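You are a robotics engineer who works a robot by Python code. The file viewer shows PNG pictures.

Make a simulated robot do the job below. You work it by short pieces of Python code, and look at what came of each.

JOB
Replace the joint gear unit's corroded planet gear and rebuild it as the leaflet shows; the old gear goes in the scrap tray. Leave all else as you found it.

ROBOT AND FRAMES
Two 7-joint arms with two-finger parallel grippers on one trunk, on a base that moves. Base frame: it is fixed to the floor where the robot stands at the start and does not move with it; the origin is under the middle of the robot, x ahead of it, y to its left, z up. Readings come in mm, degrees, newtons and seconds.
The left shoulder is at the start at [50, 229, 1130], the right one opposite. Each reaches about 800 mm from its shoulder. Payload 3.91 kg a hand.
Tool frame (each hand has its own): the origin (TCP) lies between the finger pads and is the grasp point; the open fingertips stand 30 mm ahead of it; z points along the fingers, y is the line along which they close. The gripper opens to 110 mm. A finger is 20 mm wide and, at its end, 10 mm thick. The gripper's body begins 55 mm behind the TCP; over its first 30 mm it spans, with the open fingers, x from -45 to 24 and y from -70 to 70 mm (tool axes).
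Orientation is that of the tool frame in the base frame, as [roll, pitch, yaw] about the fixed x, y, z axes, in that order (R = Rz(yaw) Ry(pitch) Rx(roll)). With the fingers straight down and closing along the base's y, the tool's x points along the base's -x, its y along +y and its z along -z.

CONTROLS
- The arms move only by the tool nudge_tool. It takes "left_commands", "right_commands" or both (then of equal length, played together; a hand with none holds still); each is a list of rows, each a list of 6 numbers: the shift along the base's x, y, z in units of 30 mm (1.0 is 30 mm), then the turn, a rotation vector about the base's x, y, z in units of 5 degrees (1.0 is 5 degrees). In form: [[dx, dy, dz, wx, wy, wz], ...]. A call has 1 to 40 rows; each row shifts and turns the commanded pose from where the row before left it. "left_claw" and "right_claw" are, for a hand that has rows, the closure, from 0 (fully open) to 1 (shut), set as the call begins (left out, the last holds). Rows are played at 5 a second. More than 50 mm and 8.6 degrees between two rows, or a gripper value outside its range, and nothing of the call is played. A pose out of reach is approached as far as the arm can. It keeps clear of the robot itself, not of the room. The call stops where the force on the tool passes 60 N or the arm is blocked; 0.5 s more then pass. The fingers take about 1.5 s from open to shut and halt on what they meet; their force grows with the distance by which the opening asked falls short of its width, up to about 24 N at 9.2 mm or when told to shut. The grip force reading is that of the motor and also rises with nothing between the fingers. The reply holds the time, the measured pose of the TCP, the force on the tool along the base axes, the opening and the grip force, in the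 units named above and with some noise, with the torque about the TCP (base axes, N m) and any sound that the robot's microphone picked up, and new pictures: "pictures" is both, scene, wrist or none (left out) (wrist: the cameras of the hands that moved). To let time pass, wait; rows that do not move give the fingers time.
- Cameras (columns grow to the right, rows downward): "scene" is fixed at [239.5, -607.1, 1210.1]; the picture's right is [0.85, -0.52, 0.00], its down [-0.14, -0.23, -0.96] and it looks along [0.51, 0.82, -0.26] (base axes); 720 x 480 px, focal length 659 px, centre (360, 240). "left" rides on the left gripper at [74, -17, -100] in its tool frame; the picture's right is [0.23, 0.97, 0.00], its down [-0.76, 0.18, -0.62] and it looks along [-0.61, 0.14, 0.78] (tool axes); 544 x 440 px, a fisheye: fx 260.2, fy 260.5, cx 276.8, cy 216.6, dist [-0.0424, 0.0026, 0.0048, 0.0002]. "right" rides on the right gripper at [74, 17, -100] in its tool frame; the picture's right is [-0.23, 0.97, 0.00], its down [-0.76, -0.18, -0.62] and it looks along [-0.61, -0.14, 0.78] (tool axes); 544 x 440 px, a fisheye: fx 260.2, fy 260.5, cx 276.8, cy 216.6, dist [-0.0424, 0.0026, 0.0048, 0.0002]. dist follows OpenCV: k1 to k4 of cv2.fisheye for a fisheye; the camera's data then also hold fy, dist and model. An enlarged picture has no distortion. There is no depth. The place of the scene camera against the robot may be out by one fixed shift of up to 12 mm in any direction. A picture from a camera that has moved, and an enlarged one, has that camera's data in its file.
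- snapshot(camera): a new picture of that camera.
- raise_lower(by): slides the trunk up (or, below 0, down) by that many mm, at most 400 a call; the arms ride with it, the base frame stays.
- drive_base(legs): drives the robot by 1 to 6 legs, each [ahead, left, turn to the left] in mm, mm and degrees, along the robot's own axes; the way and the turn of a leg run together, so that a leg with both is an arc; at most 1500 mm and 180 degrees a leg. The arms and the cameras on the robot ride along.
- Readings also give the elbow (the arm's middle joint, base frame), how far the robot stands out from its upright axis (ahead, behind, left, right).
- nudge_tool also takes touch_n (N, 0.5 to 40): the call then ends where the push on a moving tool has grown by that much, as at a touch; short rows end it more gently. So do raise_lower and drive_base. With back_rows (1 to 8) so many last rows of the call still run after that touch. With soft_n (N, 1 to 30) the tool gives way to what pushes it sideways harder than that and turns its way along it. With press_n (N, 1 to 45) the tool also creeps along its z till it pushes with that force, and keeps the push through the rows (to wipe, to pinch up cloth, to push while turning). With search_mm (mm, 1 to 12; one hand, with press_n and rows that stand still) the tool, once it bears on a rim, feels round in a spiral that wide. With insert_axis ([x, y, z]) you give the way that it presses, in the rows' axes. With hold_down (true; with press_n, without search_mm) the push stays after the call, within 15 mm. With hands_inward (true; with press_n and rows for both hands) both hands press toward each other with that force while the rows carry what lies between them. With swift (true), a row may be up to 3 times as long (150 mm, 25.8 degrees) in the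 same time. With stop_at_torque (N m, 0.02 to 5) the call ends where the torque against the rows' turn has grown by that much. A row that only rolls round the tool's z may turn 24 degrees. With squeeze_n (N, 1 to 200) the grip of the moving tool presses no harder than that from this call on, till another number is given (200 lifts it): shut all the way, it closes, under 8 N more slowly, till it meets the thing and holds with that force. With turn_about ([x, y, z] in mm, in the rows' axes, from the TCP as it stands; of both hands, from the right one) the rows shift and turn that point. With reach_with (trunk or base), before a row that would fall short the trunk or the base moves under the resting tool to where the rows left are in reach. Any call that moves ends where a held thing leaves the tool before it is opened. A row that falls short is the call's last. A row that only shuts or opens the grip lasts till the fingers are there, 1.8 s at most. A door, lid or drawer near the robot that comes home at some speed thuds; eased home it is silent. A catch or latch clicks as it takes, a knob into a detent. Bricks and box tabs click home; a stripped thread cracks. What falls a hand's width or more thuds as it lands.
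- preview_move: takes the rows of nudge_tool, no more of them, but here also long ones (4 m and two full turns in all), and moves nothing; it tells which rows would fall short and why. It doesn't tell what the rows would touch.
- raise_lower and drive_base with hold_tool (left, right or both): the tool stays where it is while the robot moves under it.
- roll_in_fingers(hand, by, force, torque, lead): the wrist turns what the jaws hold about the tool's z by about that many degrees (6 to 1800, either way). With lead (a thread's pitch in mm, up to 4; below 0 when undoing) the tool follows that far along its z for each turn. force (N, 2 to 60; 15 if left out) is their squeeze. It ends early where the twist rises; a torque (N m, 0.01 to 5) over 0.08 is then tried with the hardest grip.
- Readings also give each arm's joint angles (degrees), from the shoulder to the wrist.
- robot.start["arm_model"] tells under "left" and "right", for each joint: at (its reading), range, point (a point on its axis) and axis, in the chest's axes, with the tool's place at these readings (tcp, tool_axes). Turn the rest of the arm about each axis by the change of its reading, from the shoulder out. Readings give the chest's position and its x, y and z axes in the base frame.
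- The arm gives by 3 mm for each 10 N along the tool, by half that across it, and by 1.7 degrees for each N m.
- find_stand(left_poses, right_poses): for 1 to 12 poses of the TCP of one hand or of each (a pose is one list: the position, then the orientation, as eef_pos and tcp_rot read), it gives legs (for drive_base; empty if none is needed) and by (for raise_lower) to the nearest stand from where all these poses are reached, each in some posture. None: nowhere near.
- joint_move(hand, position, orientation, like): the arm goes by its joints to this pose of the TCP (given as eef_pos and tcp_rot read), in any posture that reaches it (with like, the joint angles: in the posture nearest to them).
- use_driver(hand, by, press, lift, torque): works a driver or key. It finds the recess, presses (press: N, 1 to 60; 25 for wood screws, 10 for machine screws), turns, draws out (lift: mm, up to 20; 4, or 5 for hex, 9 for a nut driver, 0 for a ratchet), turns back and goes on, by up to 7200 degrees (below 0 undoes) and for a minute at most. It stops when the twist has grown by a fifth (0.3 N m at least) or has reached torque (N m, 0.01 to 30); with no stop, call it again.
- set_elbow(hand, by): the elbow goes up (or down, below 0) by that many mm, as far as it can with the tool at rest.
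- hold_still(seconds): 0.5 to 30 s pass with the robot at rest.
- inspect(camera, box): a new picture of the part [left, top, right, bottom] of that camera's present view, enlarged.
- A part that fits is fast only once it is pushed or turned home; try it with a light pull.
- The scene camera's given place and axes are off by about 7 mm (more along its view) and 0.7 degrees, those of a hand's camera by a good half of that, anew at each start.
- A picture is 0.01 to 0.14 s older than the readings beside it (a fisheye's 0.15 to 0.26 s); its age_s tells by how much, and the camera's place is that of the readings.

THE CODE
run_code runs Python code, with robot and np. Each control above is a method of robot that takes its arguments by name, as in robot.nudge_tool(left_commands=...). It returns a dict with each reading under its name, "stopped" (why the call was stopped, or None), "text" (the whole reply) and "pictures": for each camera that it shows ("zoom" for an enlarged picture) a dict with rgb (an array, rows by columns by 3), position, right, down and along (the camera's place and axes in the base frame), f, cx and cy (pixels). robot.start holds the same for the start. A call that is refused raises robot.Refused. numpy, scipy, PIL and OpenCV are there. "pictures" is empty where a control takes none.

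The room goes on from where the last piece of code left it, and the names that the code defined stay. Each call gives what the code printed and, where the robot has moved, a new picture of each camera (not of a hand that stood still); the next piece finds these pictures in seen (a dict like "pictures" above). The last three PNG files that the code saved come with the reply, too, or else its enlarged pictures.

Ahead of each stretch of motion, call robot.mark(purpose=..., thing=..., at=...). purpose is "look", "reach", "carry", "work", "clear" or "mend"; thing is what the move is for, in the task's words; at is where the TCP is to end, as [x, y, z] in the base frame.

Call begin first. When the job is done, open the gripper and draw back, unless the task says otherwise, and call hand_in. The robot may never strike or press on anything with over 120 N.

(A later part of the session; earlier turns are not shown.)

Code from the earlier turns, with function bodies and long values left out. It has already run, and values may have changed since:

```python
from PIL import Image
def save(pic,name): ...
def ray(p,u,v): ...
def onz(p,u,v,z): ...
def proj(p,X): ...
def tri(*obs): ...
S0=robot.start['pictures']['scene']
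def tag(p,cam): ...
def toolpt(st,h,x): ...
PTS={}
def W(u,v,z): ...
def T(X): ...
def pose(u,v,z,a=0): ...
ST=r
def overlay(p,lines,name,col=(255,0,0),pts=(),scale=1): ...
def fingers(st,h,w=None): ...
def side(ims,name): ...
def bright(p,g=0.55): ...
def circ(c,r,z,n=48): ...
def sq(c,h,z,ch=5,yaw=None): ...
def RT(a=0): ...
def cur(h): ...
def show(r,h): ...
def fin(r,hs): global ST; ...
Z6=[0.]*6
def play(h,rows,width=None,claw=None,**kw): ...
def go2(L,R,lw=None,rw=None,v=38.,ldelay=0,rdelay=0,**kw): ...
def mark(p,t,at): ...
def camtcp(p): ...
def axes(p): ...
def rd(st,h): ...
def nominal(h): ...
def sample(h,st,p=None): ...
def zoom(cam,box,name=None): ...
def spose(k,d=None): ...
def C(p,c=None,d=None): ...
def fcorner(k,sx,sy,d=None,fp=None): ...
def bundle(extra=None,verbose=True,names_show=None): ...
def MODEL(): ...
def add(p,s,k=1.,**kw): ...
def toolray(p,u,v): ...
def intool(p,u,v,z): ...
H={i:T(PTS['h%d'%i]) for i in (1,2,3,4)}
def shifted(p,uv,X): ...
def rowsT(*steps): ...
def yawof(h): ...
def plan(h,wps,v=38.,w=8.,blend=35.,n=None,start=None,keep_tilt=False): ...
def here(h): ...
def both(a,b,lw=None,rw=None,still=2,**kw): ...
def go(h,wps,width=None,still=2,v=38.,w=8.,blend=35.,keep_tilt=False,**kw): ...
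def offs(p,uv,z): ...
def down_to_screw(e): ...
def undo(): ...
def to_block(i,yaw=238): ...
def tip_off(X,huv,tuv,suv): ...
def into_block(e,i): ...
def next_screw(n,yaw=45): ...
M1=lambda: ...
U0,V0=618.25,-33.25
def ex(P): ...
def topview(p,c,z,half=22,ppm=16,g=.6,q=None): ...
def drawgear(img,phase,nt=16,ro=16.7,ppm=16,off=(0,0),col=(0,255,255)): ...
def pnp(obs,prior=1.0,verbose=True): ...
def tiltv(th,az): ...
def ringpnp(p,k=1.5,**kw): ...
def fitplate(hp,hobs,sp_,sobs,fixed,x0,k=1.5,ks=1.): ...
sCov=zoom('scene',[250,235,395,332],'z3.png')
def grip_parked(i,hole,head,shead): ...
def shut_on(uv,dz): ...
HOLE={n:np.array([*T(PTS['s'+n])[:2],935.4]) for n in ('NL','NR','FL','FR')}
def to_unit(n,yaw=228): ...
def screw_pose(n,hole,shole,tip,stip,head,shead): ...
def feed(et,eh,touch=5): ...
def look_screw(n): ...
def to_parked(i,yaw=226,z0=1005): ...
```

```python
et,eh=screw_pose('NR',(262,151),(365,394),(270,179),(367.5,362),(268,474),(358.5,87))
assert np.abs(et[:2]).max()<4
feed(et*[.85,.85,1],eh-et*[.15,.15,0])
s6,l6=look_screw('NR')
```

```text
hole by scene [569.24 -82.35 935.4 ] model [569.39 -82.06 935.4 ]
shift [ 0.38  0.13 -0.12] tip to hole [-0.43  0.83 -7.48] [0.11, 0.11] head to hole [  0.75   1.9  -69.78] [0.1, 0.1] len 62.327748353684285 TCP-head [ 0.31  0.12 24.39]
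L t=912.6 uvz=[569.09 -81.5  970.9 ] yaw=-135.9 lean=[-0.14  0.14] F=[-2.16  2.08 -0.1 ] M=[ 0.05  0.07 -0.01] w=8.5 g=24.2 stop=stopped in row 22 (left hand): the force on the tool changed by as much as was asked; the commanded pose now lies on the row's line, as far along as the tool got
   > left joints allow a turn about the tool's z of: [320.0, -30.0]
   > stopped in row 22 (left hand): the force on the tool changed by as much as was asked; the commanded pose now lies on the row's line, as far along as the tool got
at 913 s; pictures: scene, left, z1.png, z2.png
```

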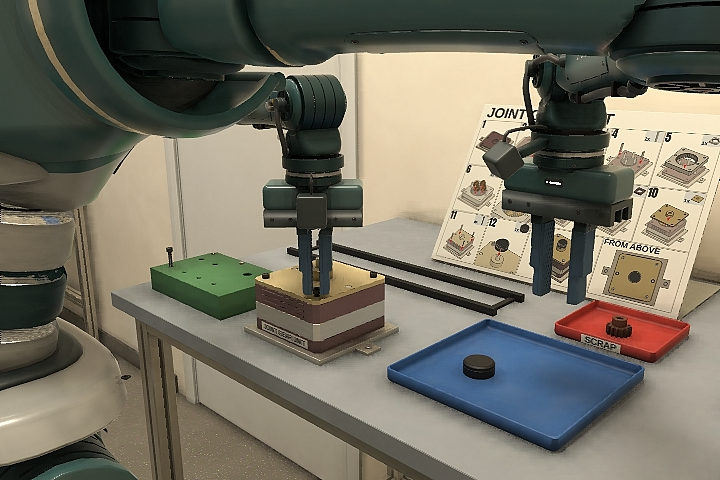

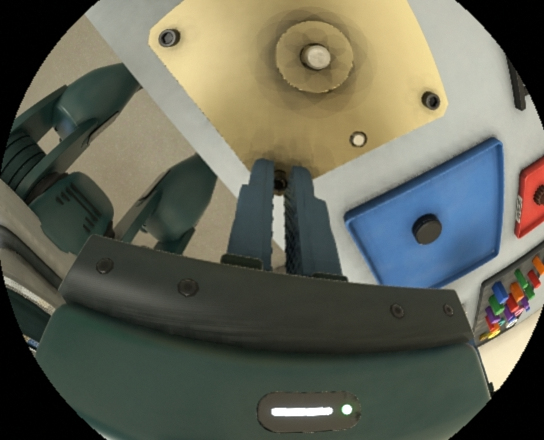

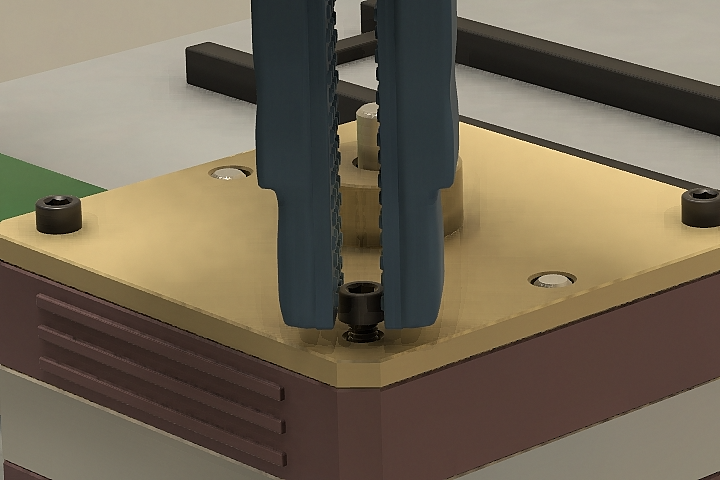

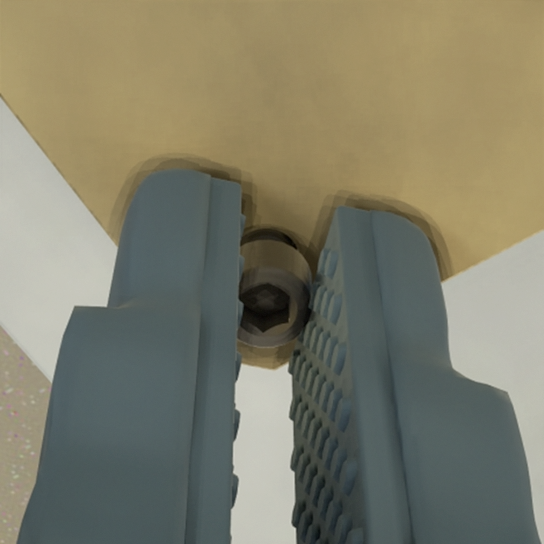

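```python
def tighten():
    mark('work','screw',cur('left')[0]-[0,0,4])
    for i in range(2):
        r=fin(robot.roll_in_fingers(hand='left',by=1800 if i==0 else 900,force=24,torque=0.25,lead=1.0),['left'])
        if r['stopped']: break
    s8=zoom('scene',[250,235,395,332])
    Image.fromarray(np.vstack([s8['rgb'][60:420],sCov['rgb'][60:420]])).save('z1.png')
    zoom('left',[230,130,330,230],'z2.png')
tighten()
```

```text
L t=978.4 uvz=[569.38 -83.22 969.1 ] yaw=-76.5 lean=[-0.39 -0.09] F=[ 0.46  0.19 -1.1 ] M=[ 0.02 -0.01 -0.01] w=15.4 g=0.1 stop=None
   > left_mean force: [-0.1, 0.04, -0.08]
   > right_mean force: [-0.25, 0.26, -0.06]
   > fingers rolled: 1380.0
   > strokes: 8
L t=1029.2 uvz=[569.84 -83.02 968.7 ] yaw=2.4 lean=[-0.32  0.39] F=[0.15 0.17 0.9 ] M=[-0.   -0.01  0.01] w=16.0 g=0.0 stop=it turns too hard, or the strokes slip, at about 0.13 N m
   > left_mean force: [0.01, 0.28, 0.13]
   > right_mean force: [0.0, 0.08, 0.2]
   > fingers rolled: 605.0
   > strokes: 6
   > stopped: it turns too hard, or the strokes slip, at about 0.13 N m
at 1029 s; pictures: scene, left, z1.png, z2.png
```

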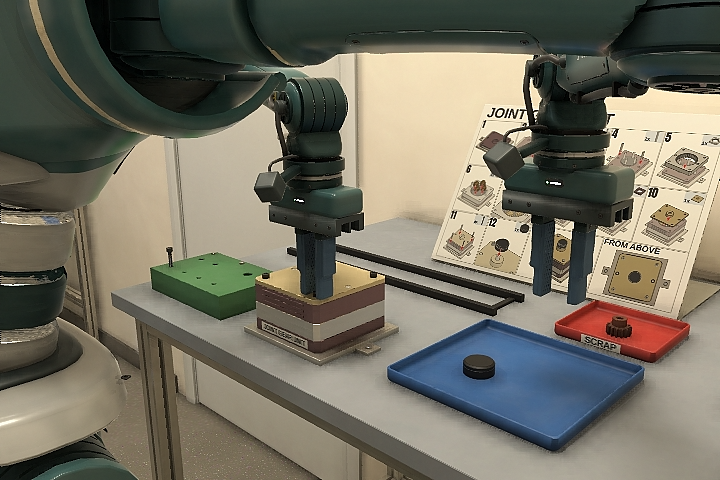

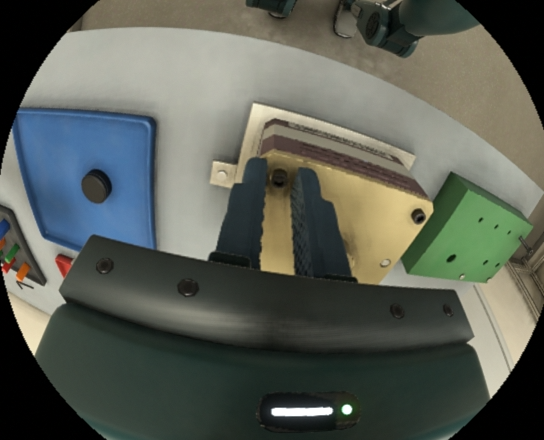

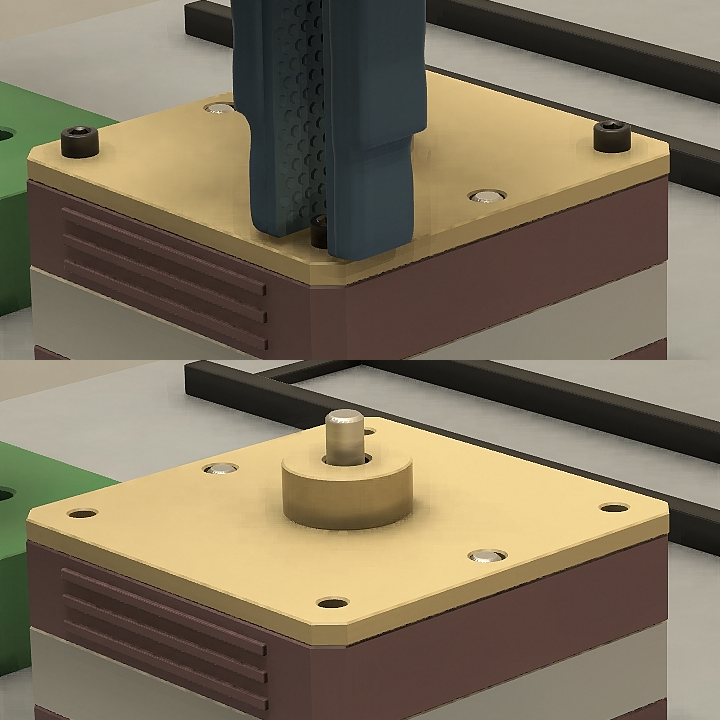

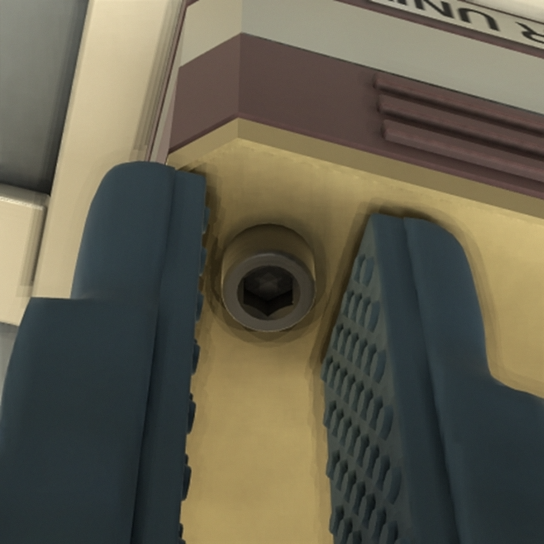

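```python
s6,l6=to_parked(4,z0=1010)
zoom('scene',[250,235,395,332],'z3.png');
```

```text
L t=1035.7 uvz=[573.4  266.91 966.1 ] yaw=-134.0 lean=[-0.14  0.14] F=[ 0.39 -0.1   0.1 ] M=[-0.   -0.01  0.  ] w=19.7 g=0.0 stop=None
   > left_mean force: [0.23, 0.08, 0.11]
   > right_mean force: [0.17, 0.5, -0.17]
   > left joints allow a turn about the tool's z of: [280.0, -60.0]
at 1036 s; pictures: scene, left, z1.png, z2.png, z3.png
```

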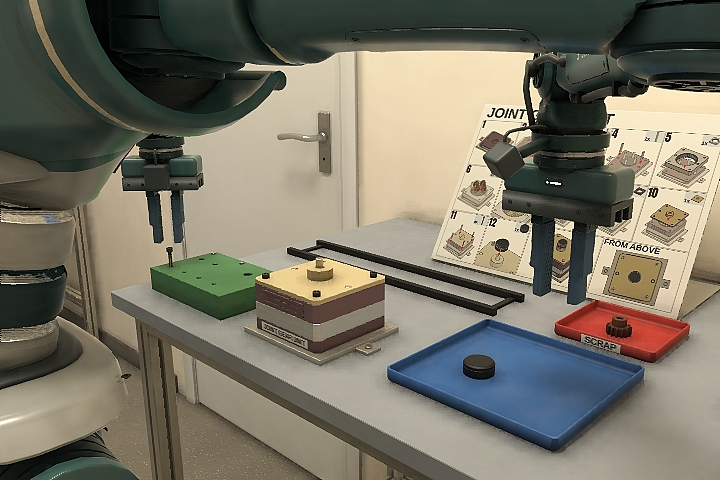

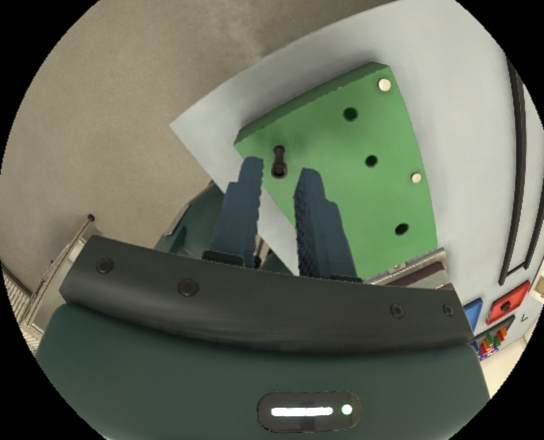

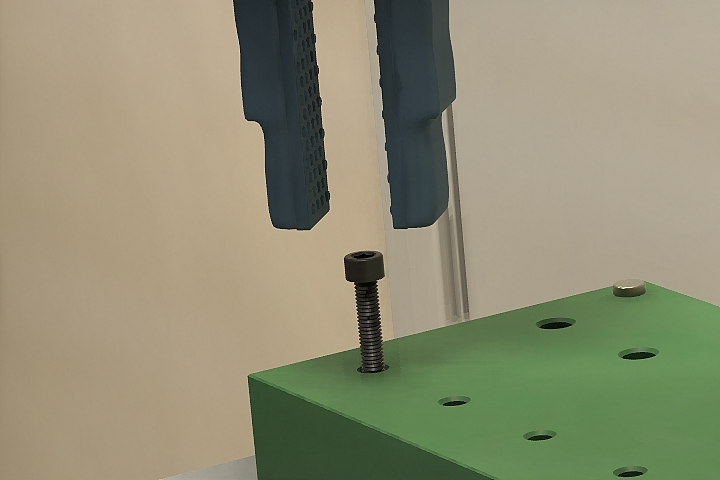

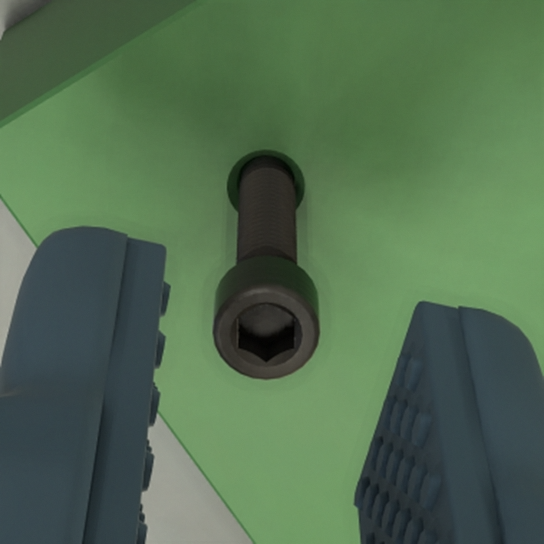

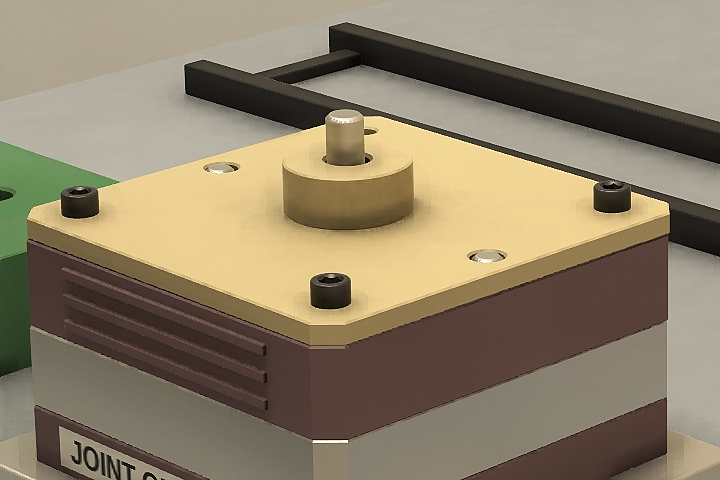

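```python
s6,l6=grip_parked(4,(266,186),(266,333),(364,255))
```

```text
head [573.09 266.43 926.63] [0.32, 0.32] me [573.62 267.39 965.81] move [ -0.54  -0.96 -14.18]
L t=1037.0 uvz=[574.11 266.01 951.6 ] yaw=-134.0 lean=[-0.14  0.14] F=[-0.12  0.75 -0.2 ] M=[-0.02 -0.   -0.02] w=19.7 g=0.0 stop=None
   > left joints allow a turn about the tool's z of: [280.0, -60.0]
at 1037 s; pictures: scene, left, z1.png, z2.png
```

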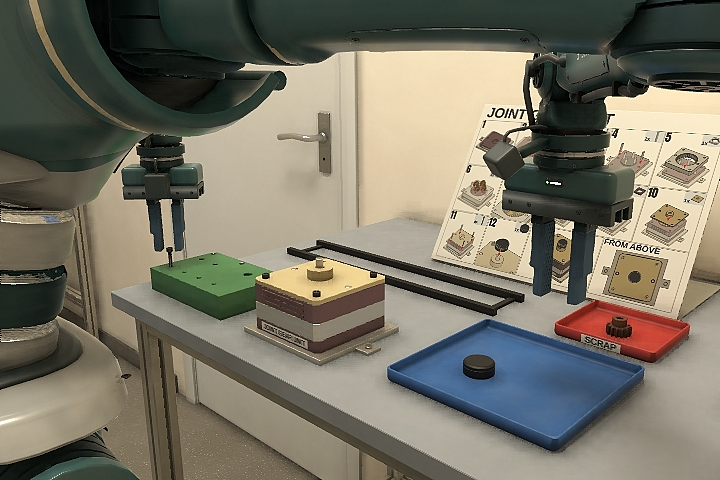

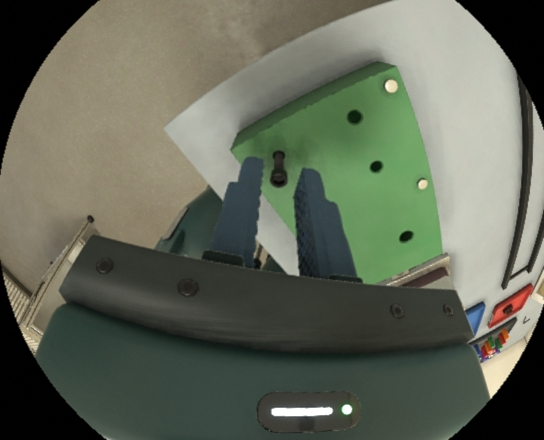

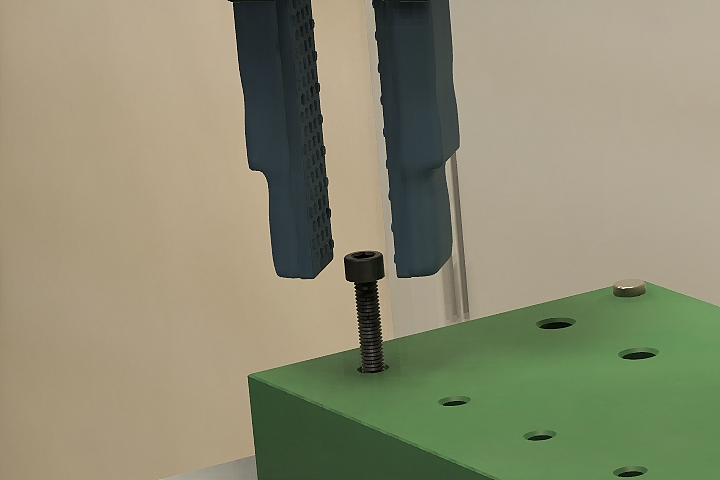

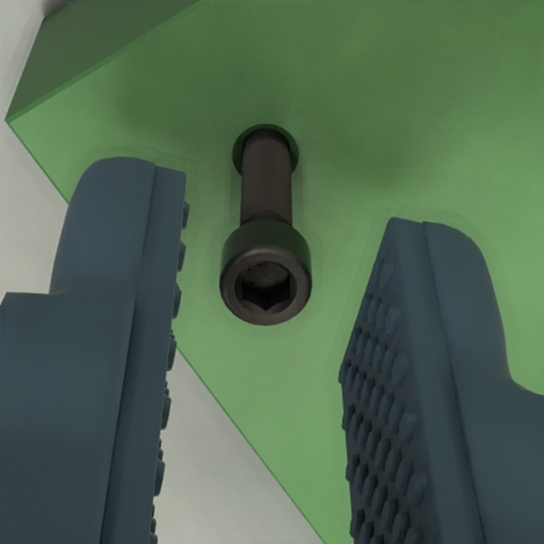

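```python
play('left',rowsT((0,0,-1.5,1)))
play('left',[Z6],claw=1)
s6,l6=to_unit('FL',yaw=228)
```

```text
L t=1037.5 uvz=[573.96 265.84 951.5 ] yaw=-134.0 lean=[-0.14  0.14] F=[ 0.87  0.19 -0.5 ] M=[-0.   -0.02 -0.02] w=19.7 g=0.1 stop=None
   > left joints allow a turn about the tool's z of: [280.0, -60.0]
L t=1038.3 uvz=[573.89 265.96 951.4 ] yaw=-134.0 lean=[-0.14  0.14] F=[ 0.27 -0.58 -0.3 ] M=[ 0.04 -0.02 -0.02] w=8.7 g=23.5 stop=None
   > left_mean force: [-0.08, 0.12, 0.25]
   > right_mean force: [0.01, 0.17, -0.18]
   > left joints allow a turn about the tool's z of: [280.0, -60.0]
L t=1042.4 uvz=[ 666.07   15.22 1028.5 ] yaw=-132.0 lean=[ 0.22 -0.2 ] F=[ 0.29 -0.07 -1.4 ] M=[-0.01 -0.04  0.02] w=8.7 g=23.7 stop=None
   > left_mean force: [-0.11, -0.04, -0.34]
   > right_mean force: [-0.08, 0.17, -0.21]
   > left joints allow a turn about the tool's z of: [300.0, -40.0]
at 1042 s; pictures: scene, left, z1.png, z2.png
```

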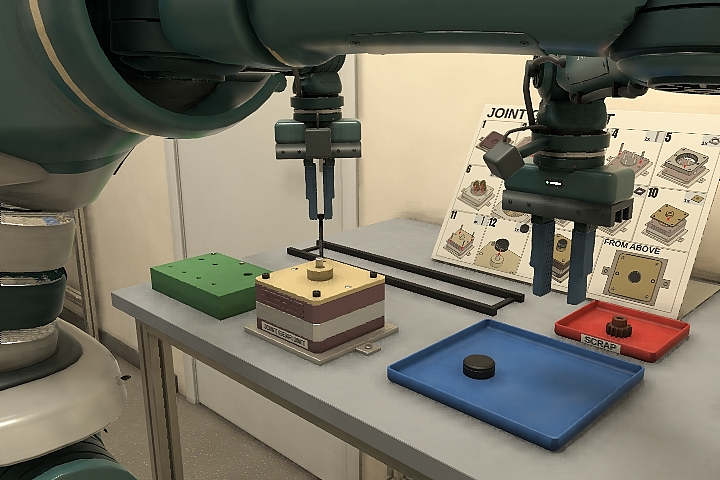

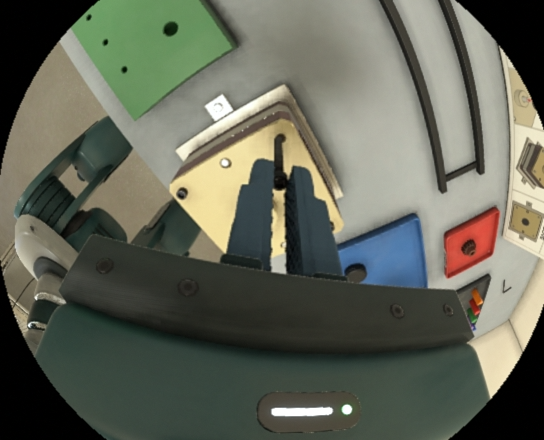

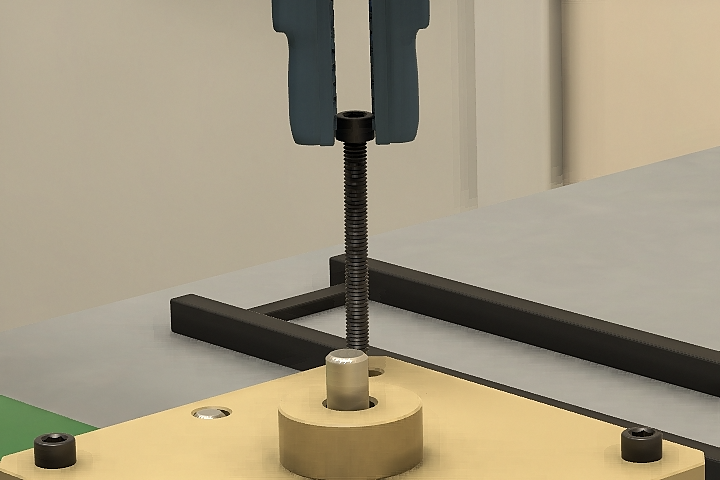

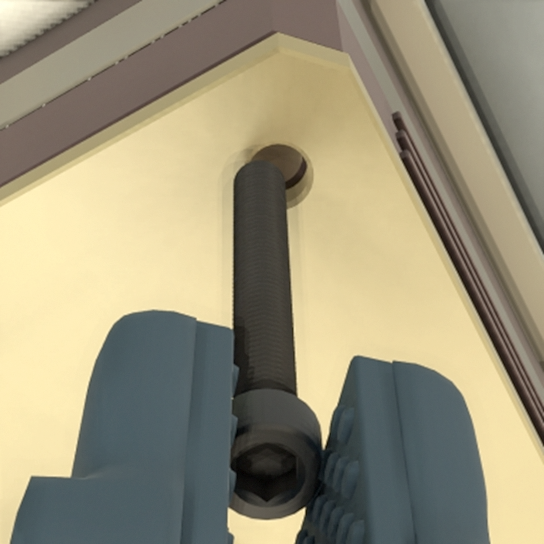

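```python
et,eh=screw_pose('FL',(280,174),(367,372),(260,183),(358,353),(268,472),(355,115))
print(et,eh)
```

```text
hole by scene [668.3  15.6 935.4] model [667.42  15.84 935.4 ]
shift [ 0.02  0.91 -0.32] tip to hole [ 1.54 -1.79 -5.01] [0.18, 0.18] head to hole [  1.66  -0.57 -67.32] [0.36, 0.36] len 62.318702519510424 TCP-head [-0.25  0.42 24.59]
[ 1.54 -1.79 -5.01] [  1.66  -0.57 -67.32]
at 1042 s; pictures: none, as the robot has not moved
```

```python
mark('carry','screw',W(667.5,14.2,971))
feed(et*[.85,.85,1],eh-et*[.15,.15,0])
s,l=look_screw('FL')
```

```text
L t=1047.7 uvz=[665.73  14.68 969.3 ] yaw=-132.1 lean=[ 0.08 -0.21] F=[-1.77 -2.55 -0.1 ] M=[-0.02  0.06  0.02] w=8.9 g=24.2 stop=stopped in row 24 (left hand): the force on the tool changed by as much as was asked; the commanded pose now lies on the row's line, as far along as the tool got
   > left joints allow a turn about the tool's z of: [300.0, -40.0]
   > stopped in row 24 (left hand): the force on the tool changed by as much as was asked; the commanded pose now lies on the row's line, as far along as the tool got
at 1048 s; pictures: scene, left, z1.png, z2.png
```

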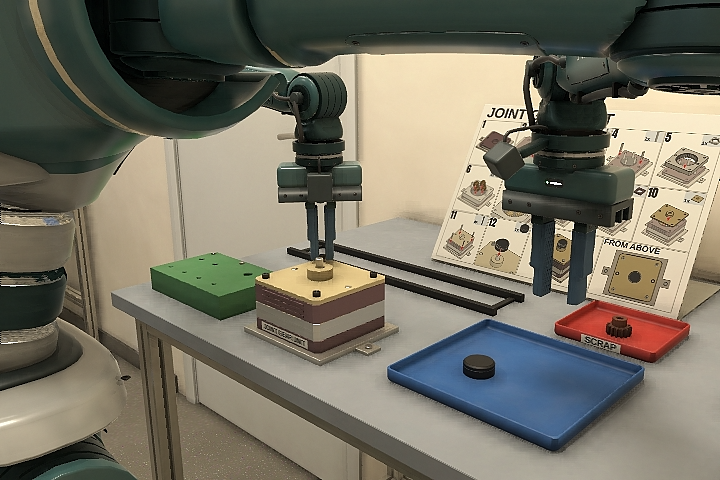

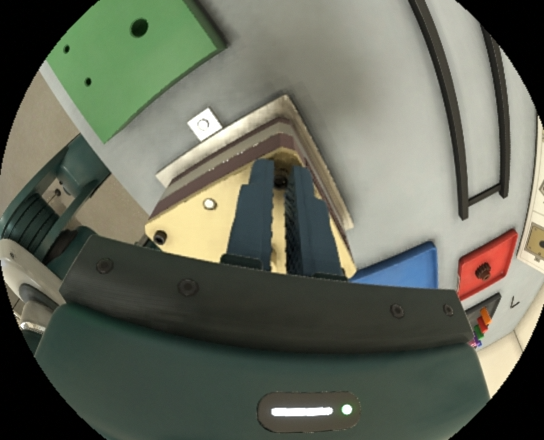

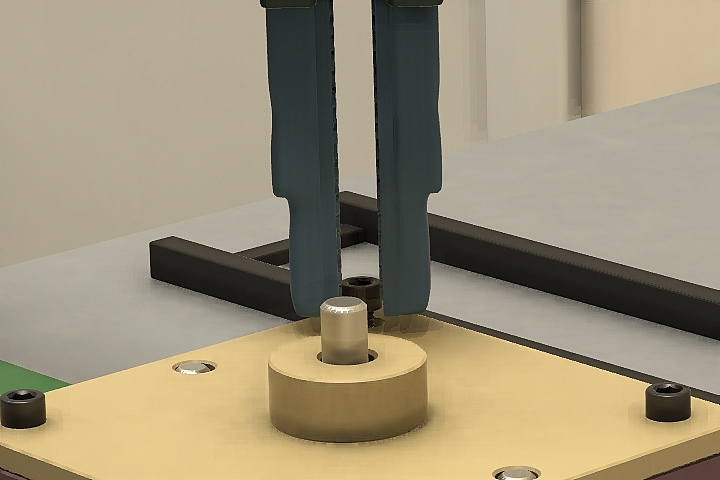

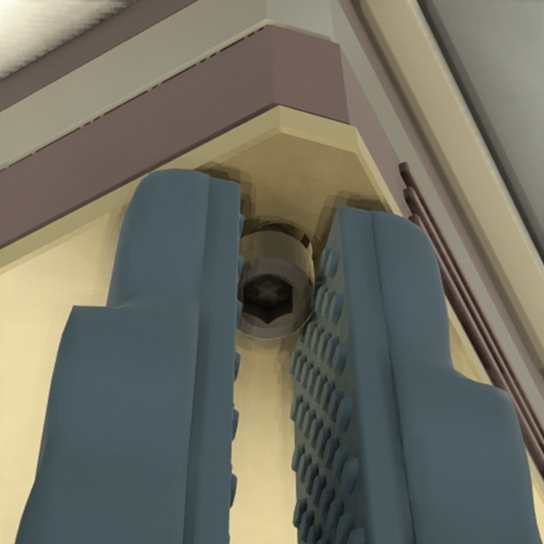

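```python
tighten()
```

```text
L t=1113.1 uvz=[666.82  15.34 967.8 ] yaw=-53.0 lean=[ 0.02 -0.36] F=[-0.12 -0.07  0.  ] M=[ 0.01 -0.   -0.03] w=16.5 g=0.0 stop=None
   > left_mean force: [0.16, 0.05, 0.04]
   > right_mean force: [0.09, 0.07, -0.07]
   > fingers rolled: 1360.0
   > strokes: 8
L t=1176.0 uvz=[666.16  14.78 965.9 ] yaw=-53.2 lean=[-0.28 -0.46] F=[-0.19 -0.36 -0.2 ] M=[-0.02 -0.01  0.01] w=16.0 g=0.0 stop=None
   > left_mean force: [0.22, 0.32, 0.4]
   > right_mean force: [-0.11, -0.15, -0.26]
   > fingers rolled: 900.0
   > strokes: 8
at 1176 s; pictures: scene, left, z1.png, z2.png
```

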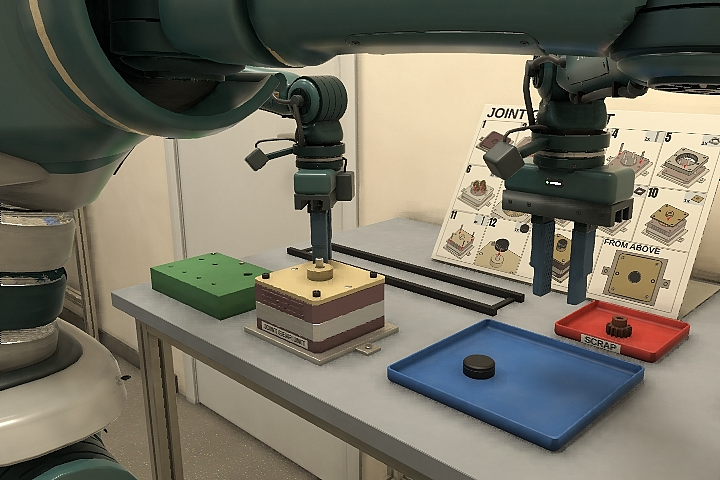

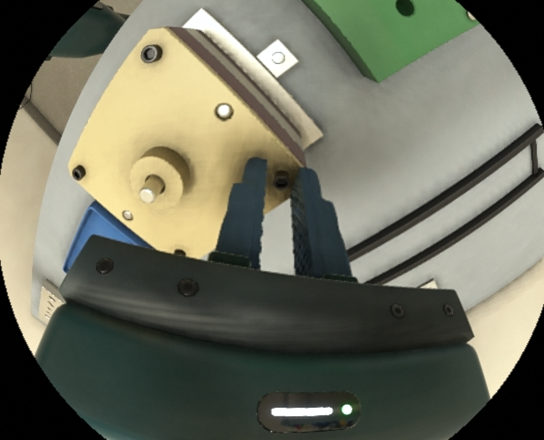

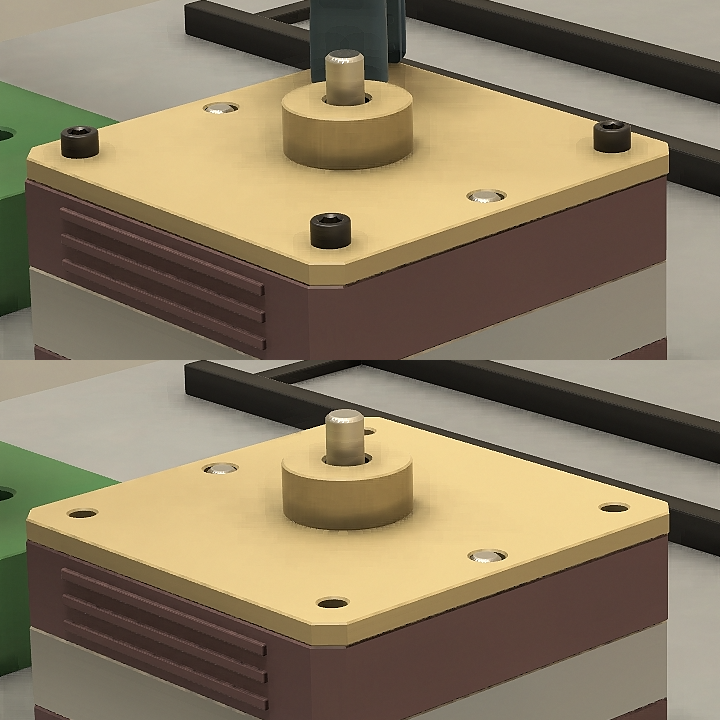

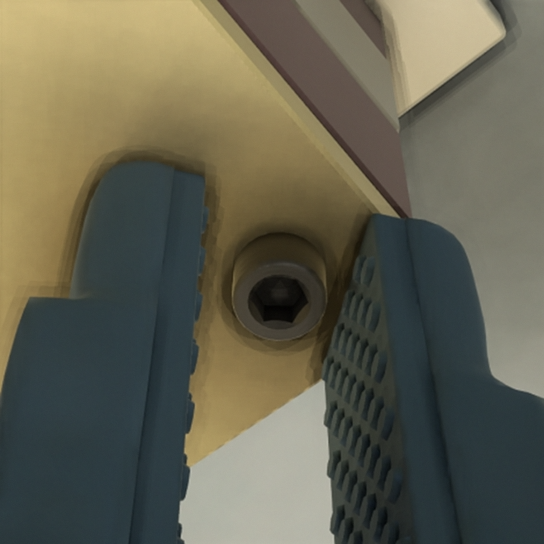

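```python
print(ST['text'] if 'text' in ST else ST.keys())
s8=zoom('scene',[250,235,395,332])
a=s8['rgb'].astype(float);b=sCov['rgb'].astype(float)
g=lambda x:x.mean(2)
ov=np.dstack([g(a),g(b),g(b)]).clip(0,255).astype(np.uint8)
Image.fromarray(ov).resize((1440,960),Image.BICUBIC).save('z1.png')
l=zoom('left',[255,155,305,205]);save(bright(l,.7),'z2.png')
zoom('right',[100,20,444,300],'z3.png')
```

```text
time: 1176.0
left_eef_pos: [642.8, 175.5, 965.9]
left_tcp_rot: [-179.5, 0.2, 140.8]
left_wrist_force: [-0.1, -0.4, -0.2]
left_mean force: [0.22, 0.32, 0.4]
left_wrist_torque: [-0.02, -0.02, 0.01]
left_width: 16.0
left_finger_force: 0.0
left_joint angles: [81.6, 20.1, -96.9, 103.6, -99.8, 81.9, -149.0]
left_elbow: [525.5, 449.9, 1198.4]
right_eef_pos: [719.9, -177.7, 1006.9]
right_tcp_rot: [-179.9, 0.1, -166.0]
right_wrist_force: [0.6, 0.5, -0.7]
right_mean force: [-0.11, -0.15, -0.26]
right_wrist_torque: [0.0, 0.06, -0.02]
right_width: 26.3
right_finger_force: 0.2
right_joint angles: [85.0, 76.0, -93.7, 117.9, -95.3, 83.0, -137.4]
right_elbow: [539.8, -414.8, 1236.2]
trunk travel left (down, up): [-465.0, 38.0]
robot x, y, heading: [271.6, 57.6, 14.4]
stands out: [451.0, 295.0, 372.0, 588.0]
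chest position: [269.1, 58.6, 1245.7]
chest axes: [[0.9686, 0.2488, 0.0], [-0.2488, 0.9686, 0.0], [0.0, 0.0, 1.0]]
fingers rolled: 900.0
strokes: 8
at 1176 s; pictures: z1.png, z2.png, z3.png
```

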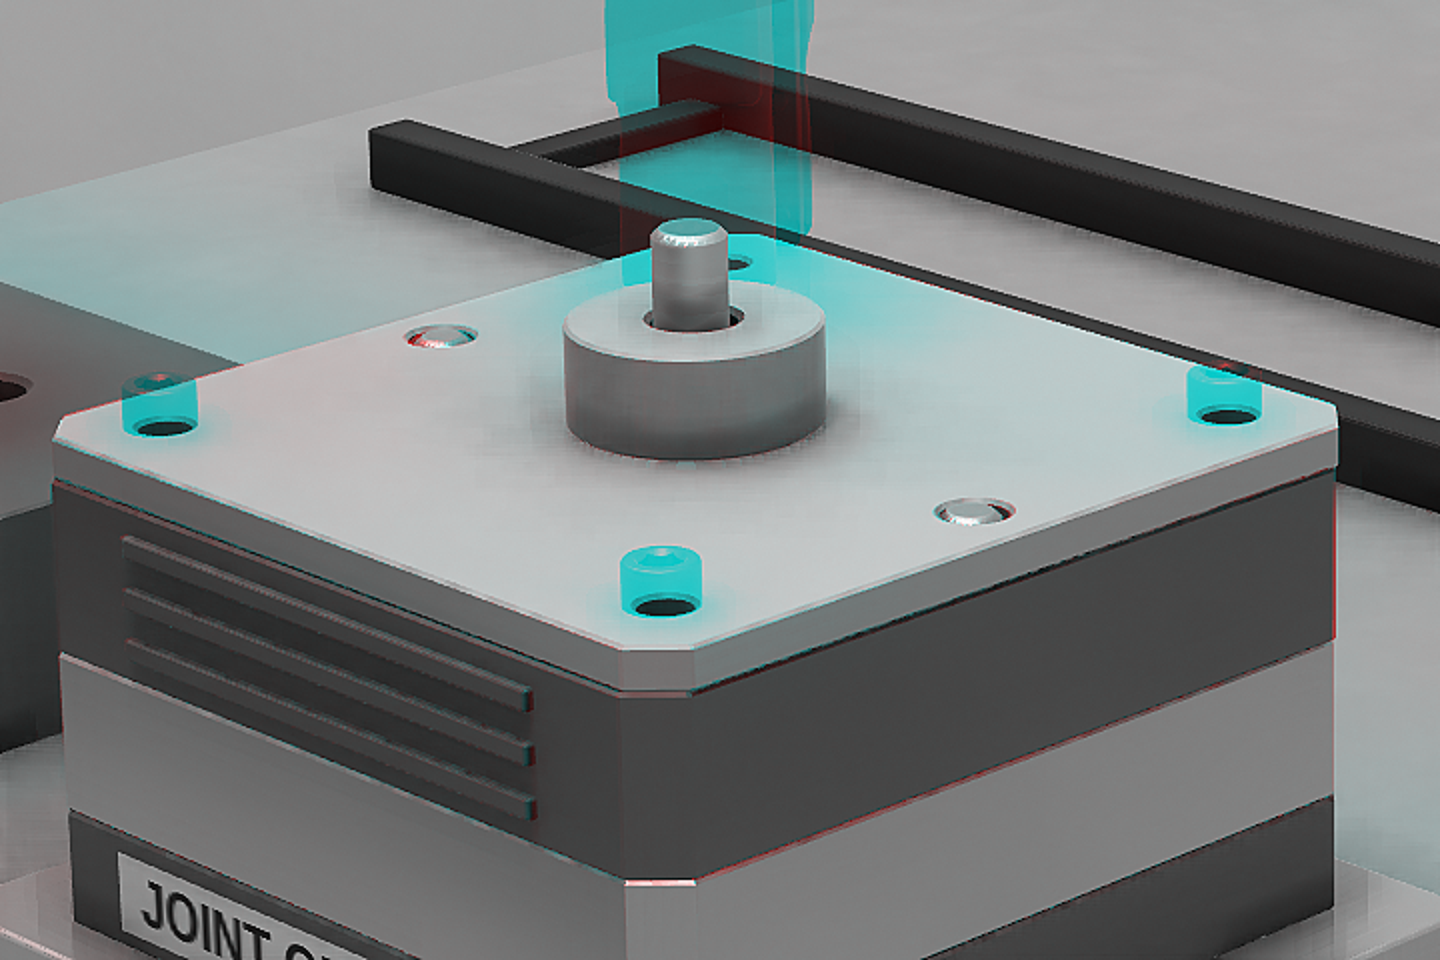

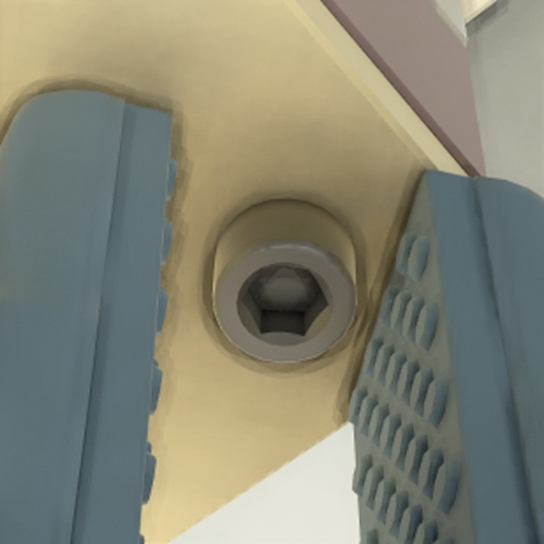

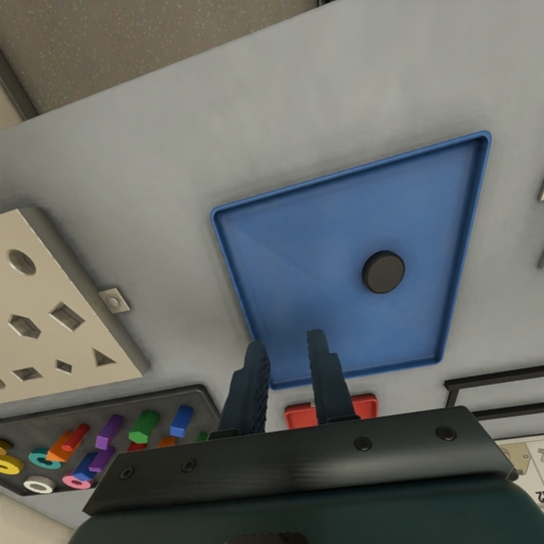

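```python
print({k:np.round(v,1) for k,v in PTS.items()})
print({k:np.round(v,2) for k,v in HOLE.items()})
lw=zoom('left',[60,20,330,290]);Image.fromarray(lw['rgb']).resize((1088,1088),Image.BICUBIC).save('z1.png')
```

```text
{'bR': array([628.8,  33.2, 866.9]), 'dL': array([595.4, 167.8, 935.4]), 'g1': array([509.3, 227. , 895.3]), 'g1b': array([509.2, 227. , 860.3]), 'g2': array([462.8, 411.2, 895.4]), 'g2b': array([462.7, 411.3, 860.4]), 'g3': array([624.5, 255.8, 895.6]), 'h1': array([520.8, 281.1, 895.5]), 'h2': array([511.1, 320. , 895.6]), 'h3': array([501.2, 358.8, 895.5]), 'hb': array([579. , 295.8, 895.6]), 'hd1': array([554.7, 372.2, 895.6]), 'hd2': array([545.1, 411.1, 895.4]), 'pNL': array([522.8, 172.9, 867.1]), 'sNL': array([548.7, 152.9, 941.4]), 'bL': array([586.8, 201.8, 866.8]), 'dR': array([620.5,  67. , 935.4]), 'h4': array([491.5, 397.7, 895.5]), 'knob': array([606.5, 117. , 967.3]), 'm1': array([591. , 350.3, 898.5]), 'm2': array([571.7, 428.2, 898.2]), 'sFL': array([643.8, 176.8, 941.3]), 'sFR': array([667.1,  81.9, 941.2]), 'sNR': array([572.3,  58.1, 941.4]), 'capF': array([632.8, 123.4, 926.8]), 'capL': array([601.6, 142.7, 926.6]), 'capN': array([582.6, 110.6, 927. ]), 'capR': array([614. ,  91.8, 927. ]), 'sun': array([608.2, 117.1, 961.2]), 'rFL': array([644.2, 176.8, 905.5]), 'rNL': array([548.8, 153.4, 905.6]), 'rNR': array([572.5,  58.1, 905.6])}
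{'NL': array([569.35,  15.66, 935.4 ]), 'NR': array([569.39, -82.06, 935.4 ]), 'FL': array([667.42,  15.84, 935.4 ]), 'FR': array([667.11, -81.95, 935.4 ])}
at 1176 s; pictures: z1.png
```

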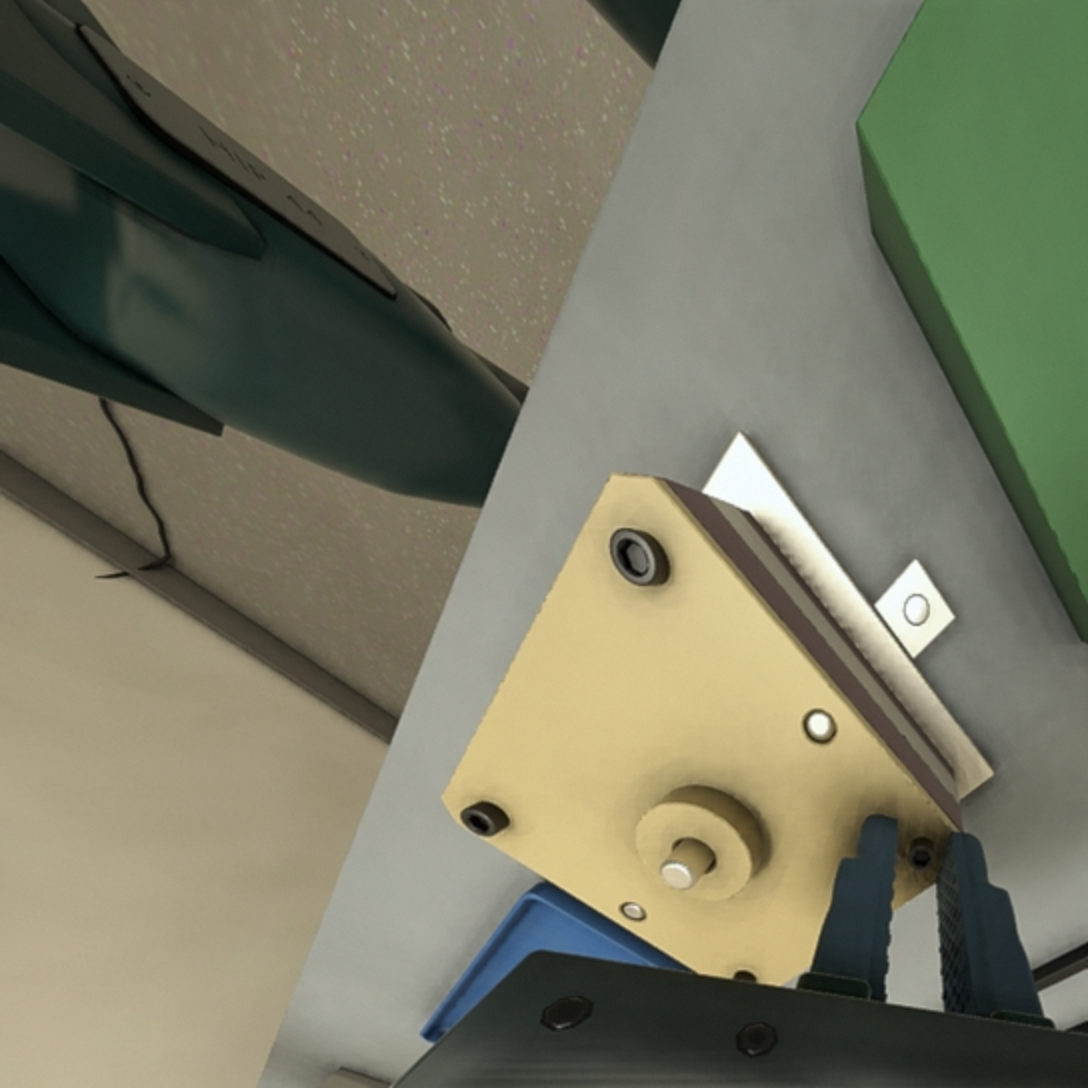

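```python
res=ringpnp(lw,k=2,sNL=(635,556),sNR=(479,820),dL=(819,725),dR=(632,911),sun=(677,873),bL=(916,609))
print(res)
```

```text
pose [666.97  14.9  966.2 ] delta [0.36 0.24 0.75] [0.02 0.05 0.07] res mm [-0.02  0.21 -0.25  0.31 -0.15 -0.51  0.41 -0.42 -0.08  0.47  0.12 -0.03]
[666.97  14.9  966.2 ]
at 1176 s; pictures: none, as the robot has not moved
```

```python
l=zoom('left',[250,145,320,215]);l['rgb']=np.asarray(bright(l,.7)['rgb']) if isinstance(bright(l,.7),dict) else np.asarray(bright(l,.7))
c=W(*HOLE['FL'])
hw=58.0
edge=np.array([W(U0-hw,V0+hw,935.4),W(U0+hw-5,V0+hw,935.4),W(U0+hw,V0+hw-5,935.4),W(U0+hw,V0-hw,935.4)])
overlay(l,[circ(c,4.25,941.3),circ(c,4.25,935.4),edge],'z1.png',scale=2)
print(onz(C(l),0,0,935.4))
```

```text
[618.58 170.35 935.4 ]
at 1176 s; pictures: z1.png
```

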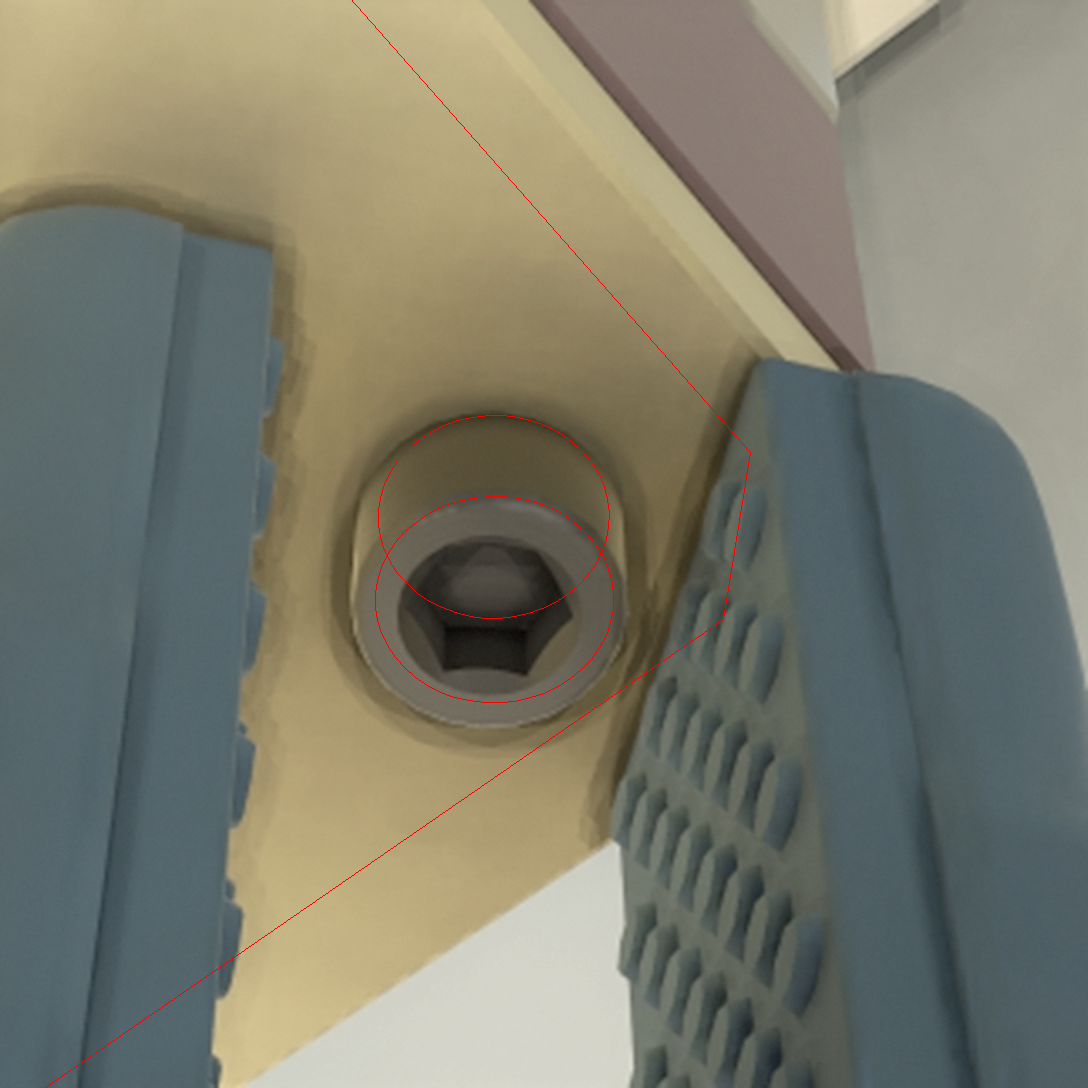

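```python
mark('work','screw',cur('left')[0]-[0,0,1])
r=fin(robot.roll_in_fingers(hand='left',by=900,force=24,torque=0.25,lead=1.0),['left'])
l=zoom('left',[250,145,320,215]);save(bright(l,.7),'z2.png')
lw=zoom('left',[60,20,330,290]);Image.fromarray(lw['rgb']).resize((1088,1088),Image.BICUBIC).save('z1.png')
```

```text
L t=1232.3 uvz=[667.25  15.85 966.8 ] yaw=-53.3 lean=[-0.76 -0.32] F=[ 0.85  0.1  -0.2 ] M=[-0.02  0.05  0.01] w=16.1 g=0.1 stop=None
   > left_mean force: [-0.09, 0.09, 0.0]
   > right_mean force: [-0.03, 0.1, 0.07]
   > fingers rolled: 900.0
   > strokes: 6
at 1232 s; pictures: scene, z2.png, z1.png
```

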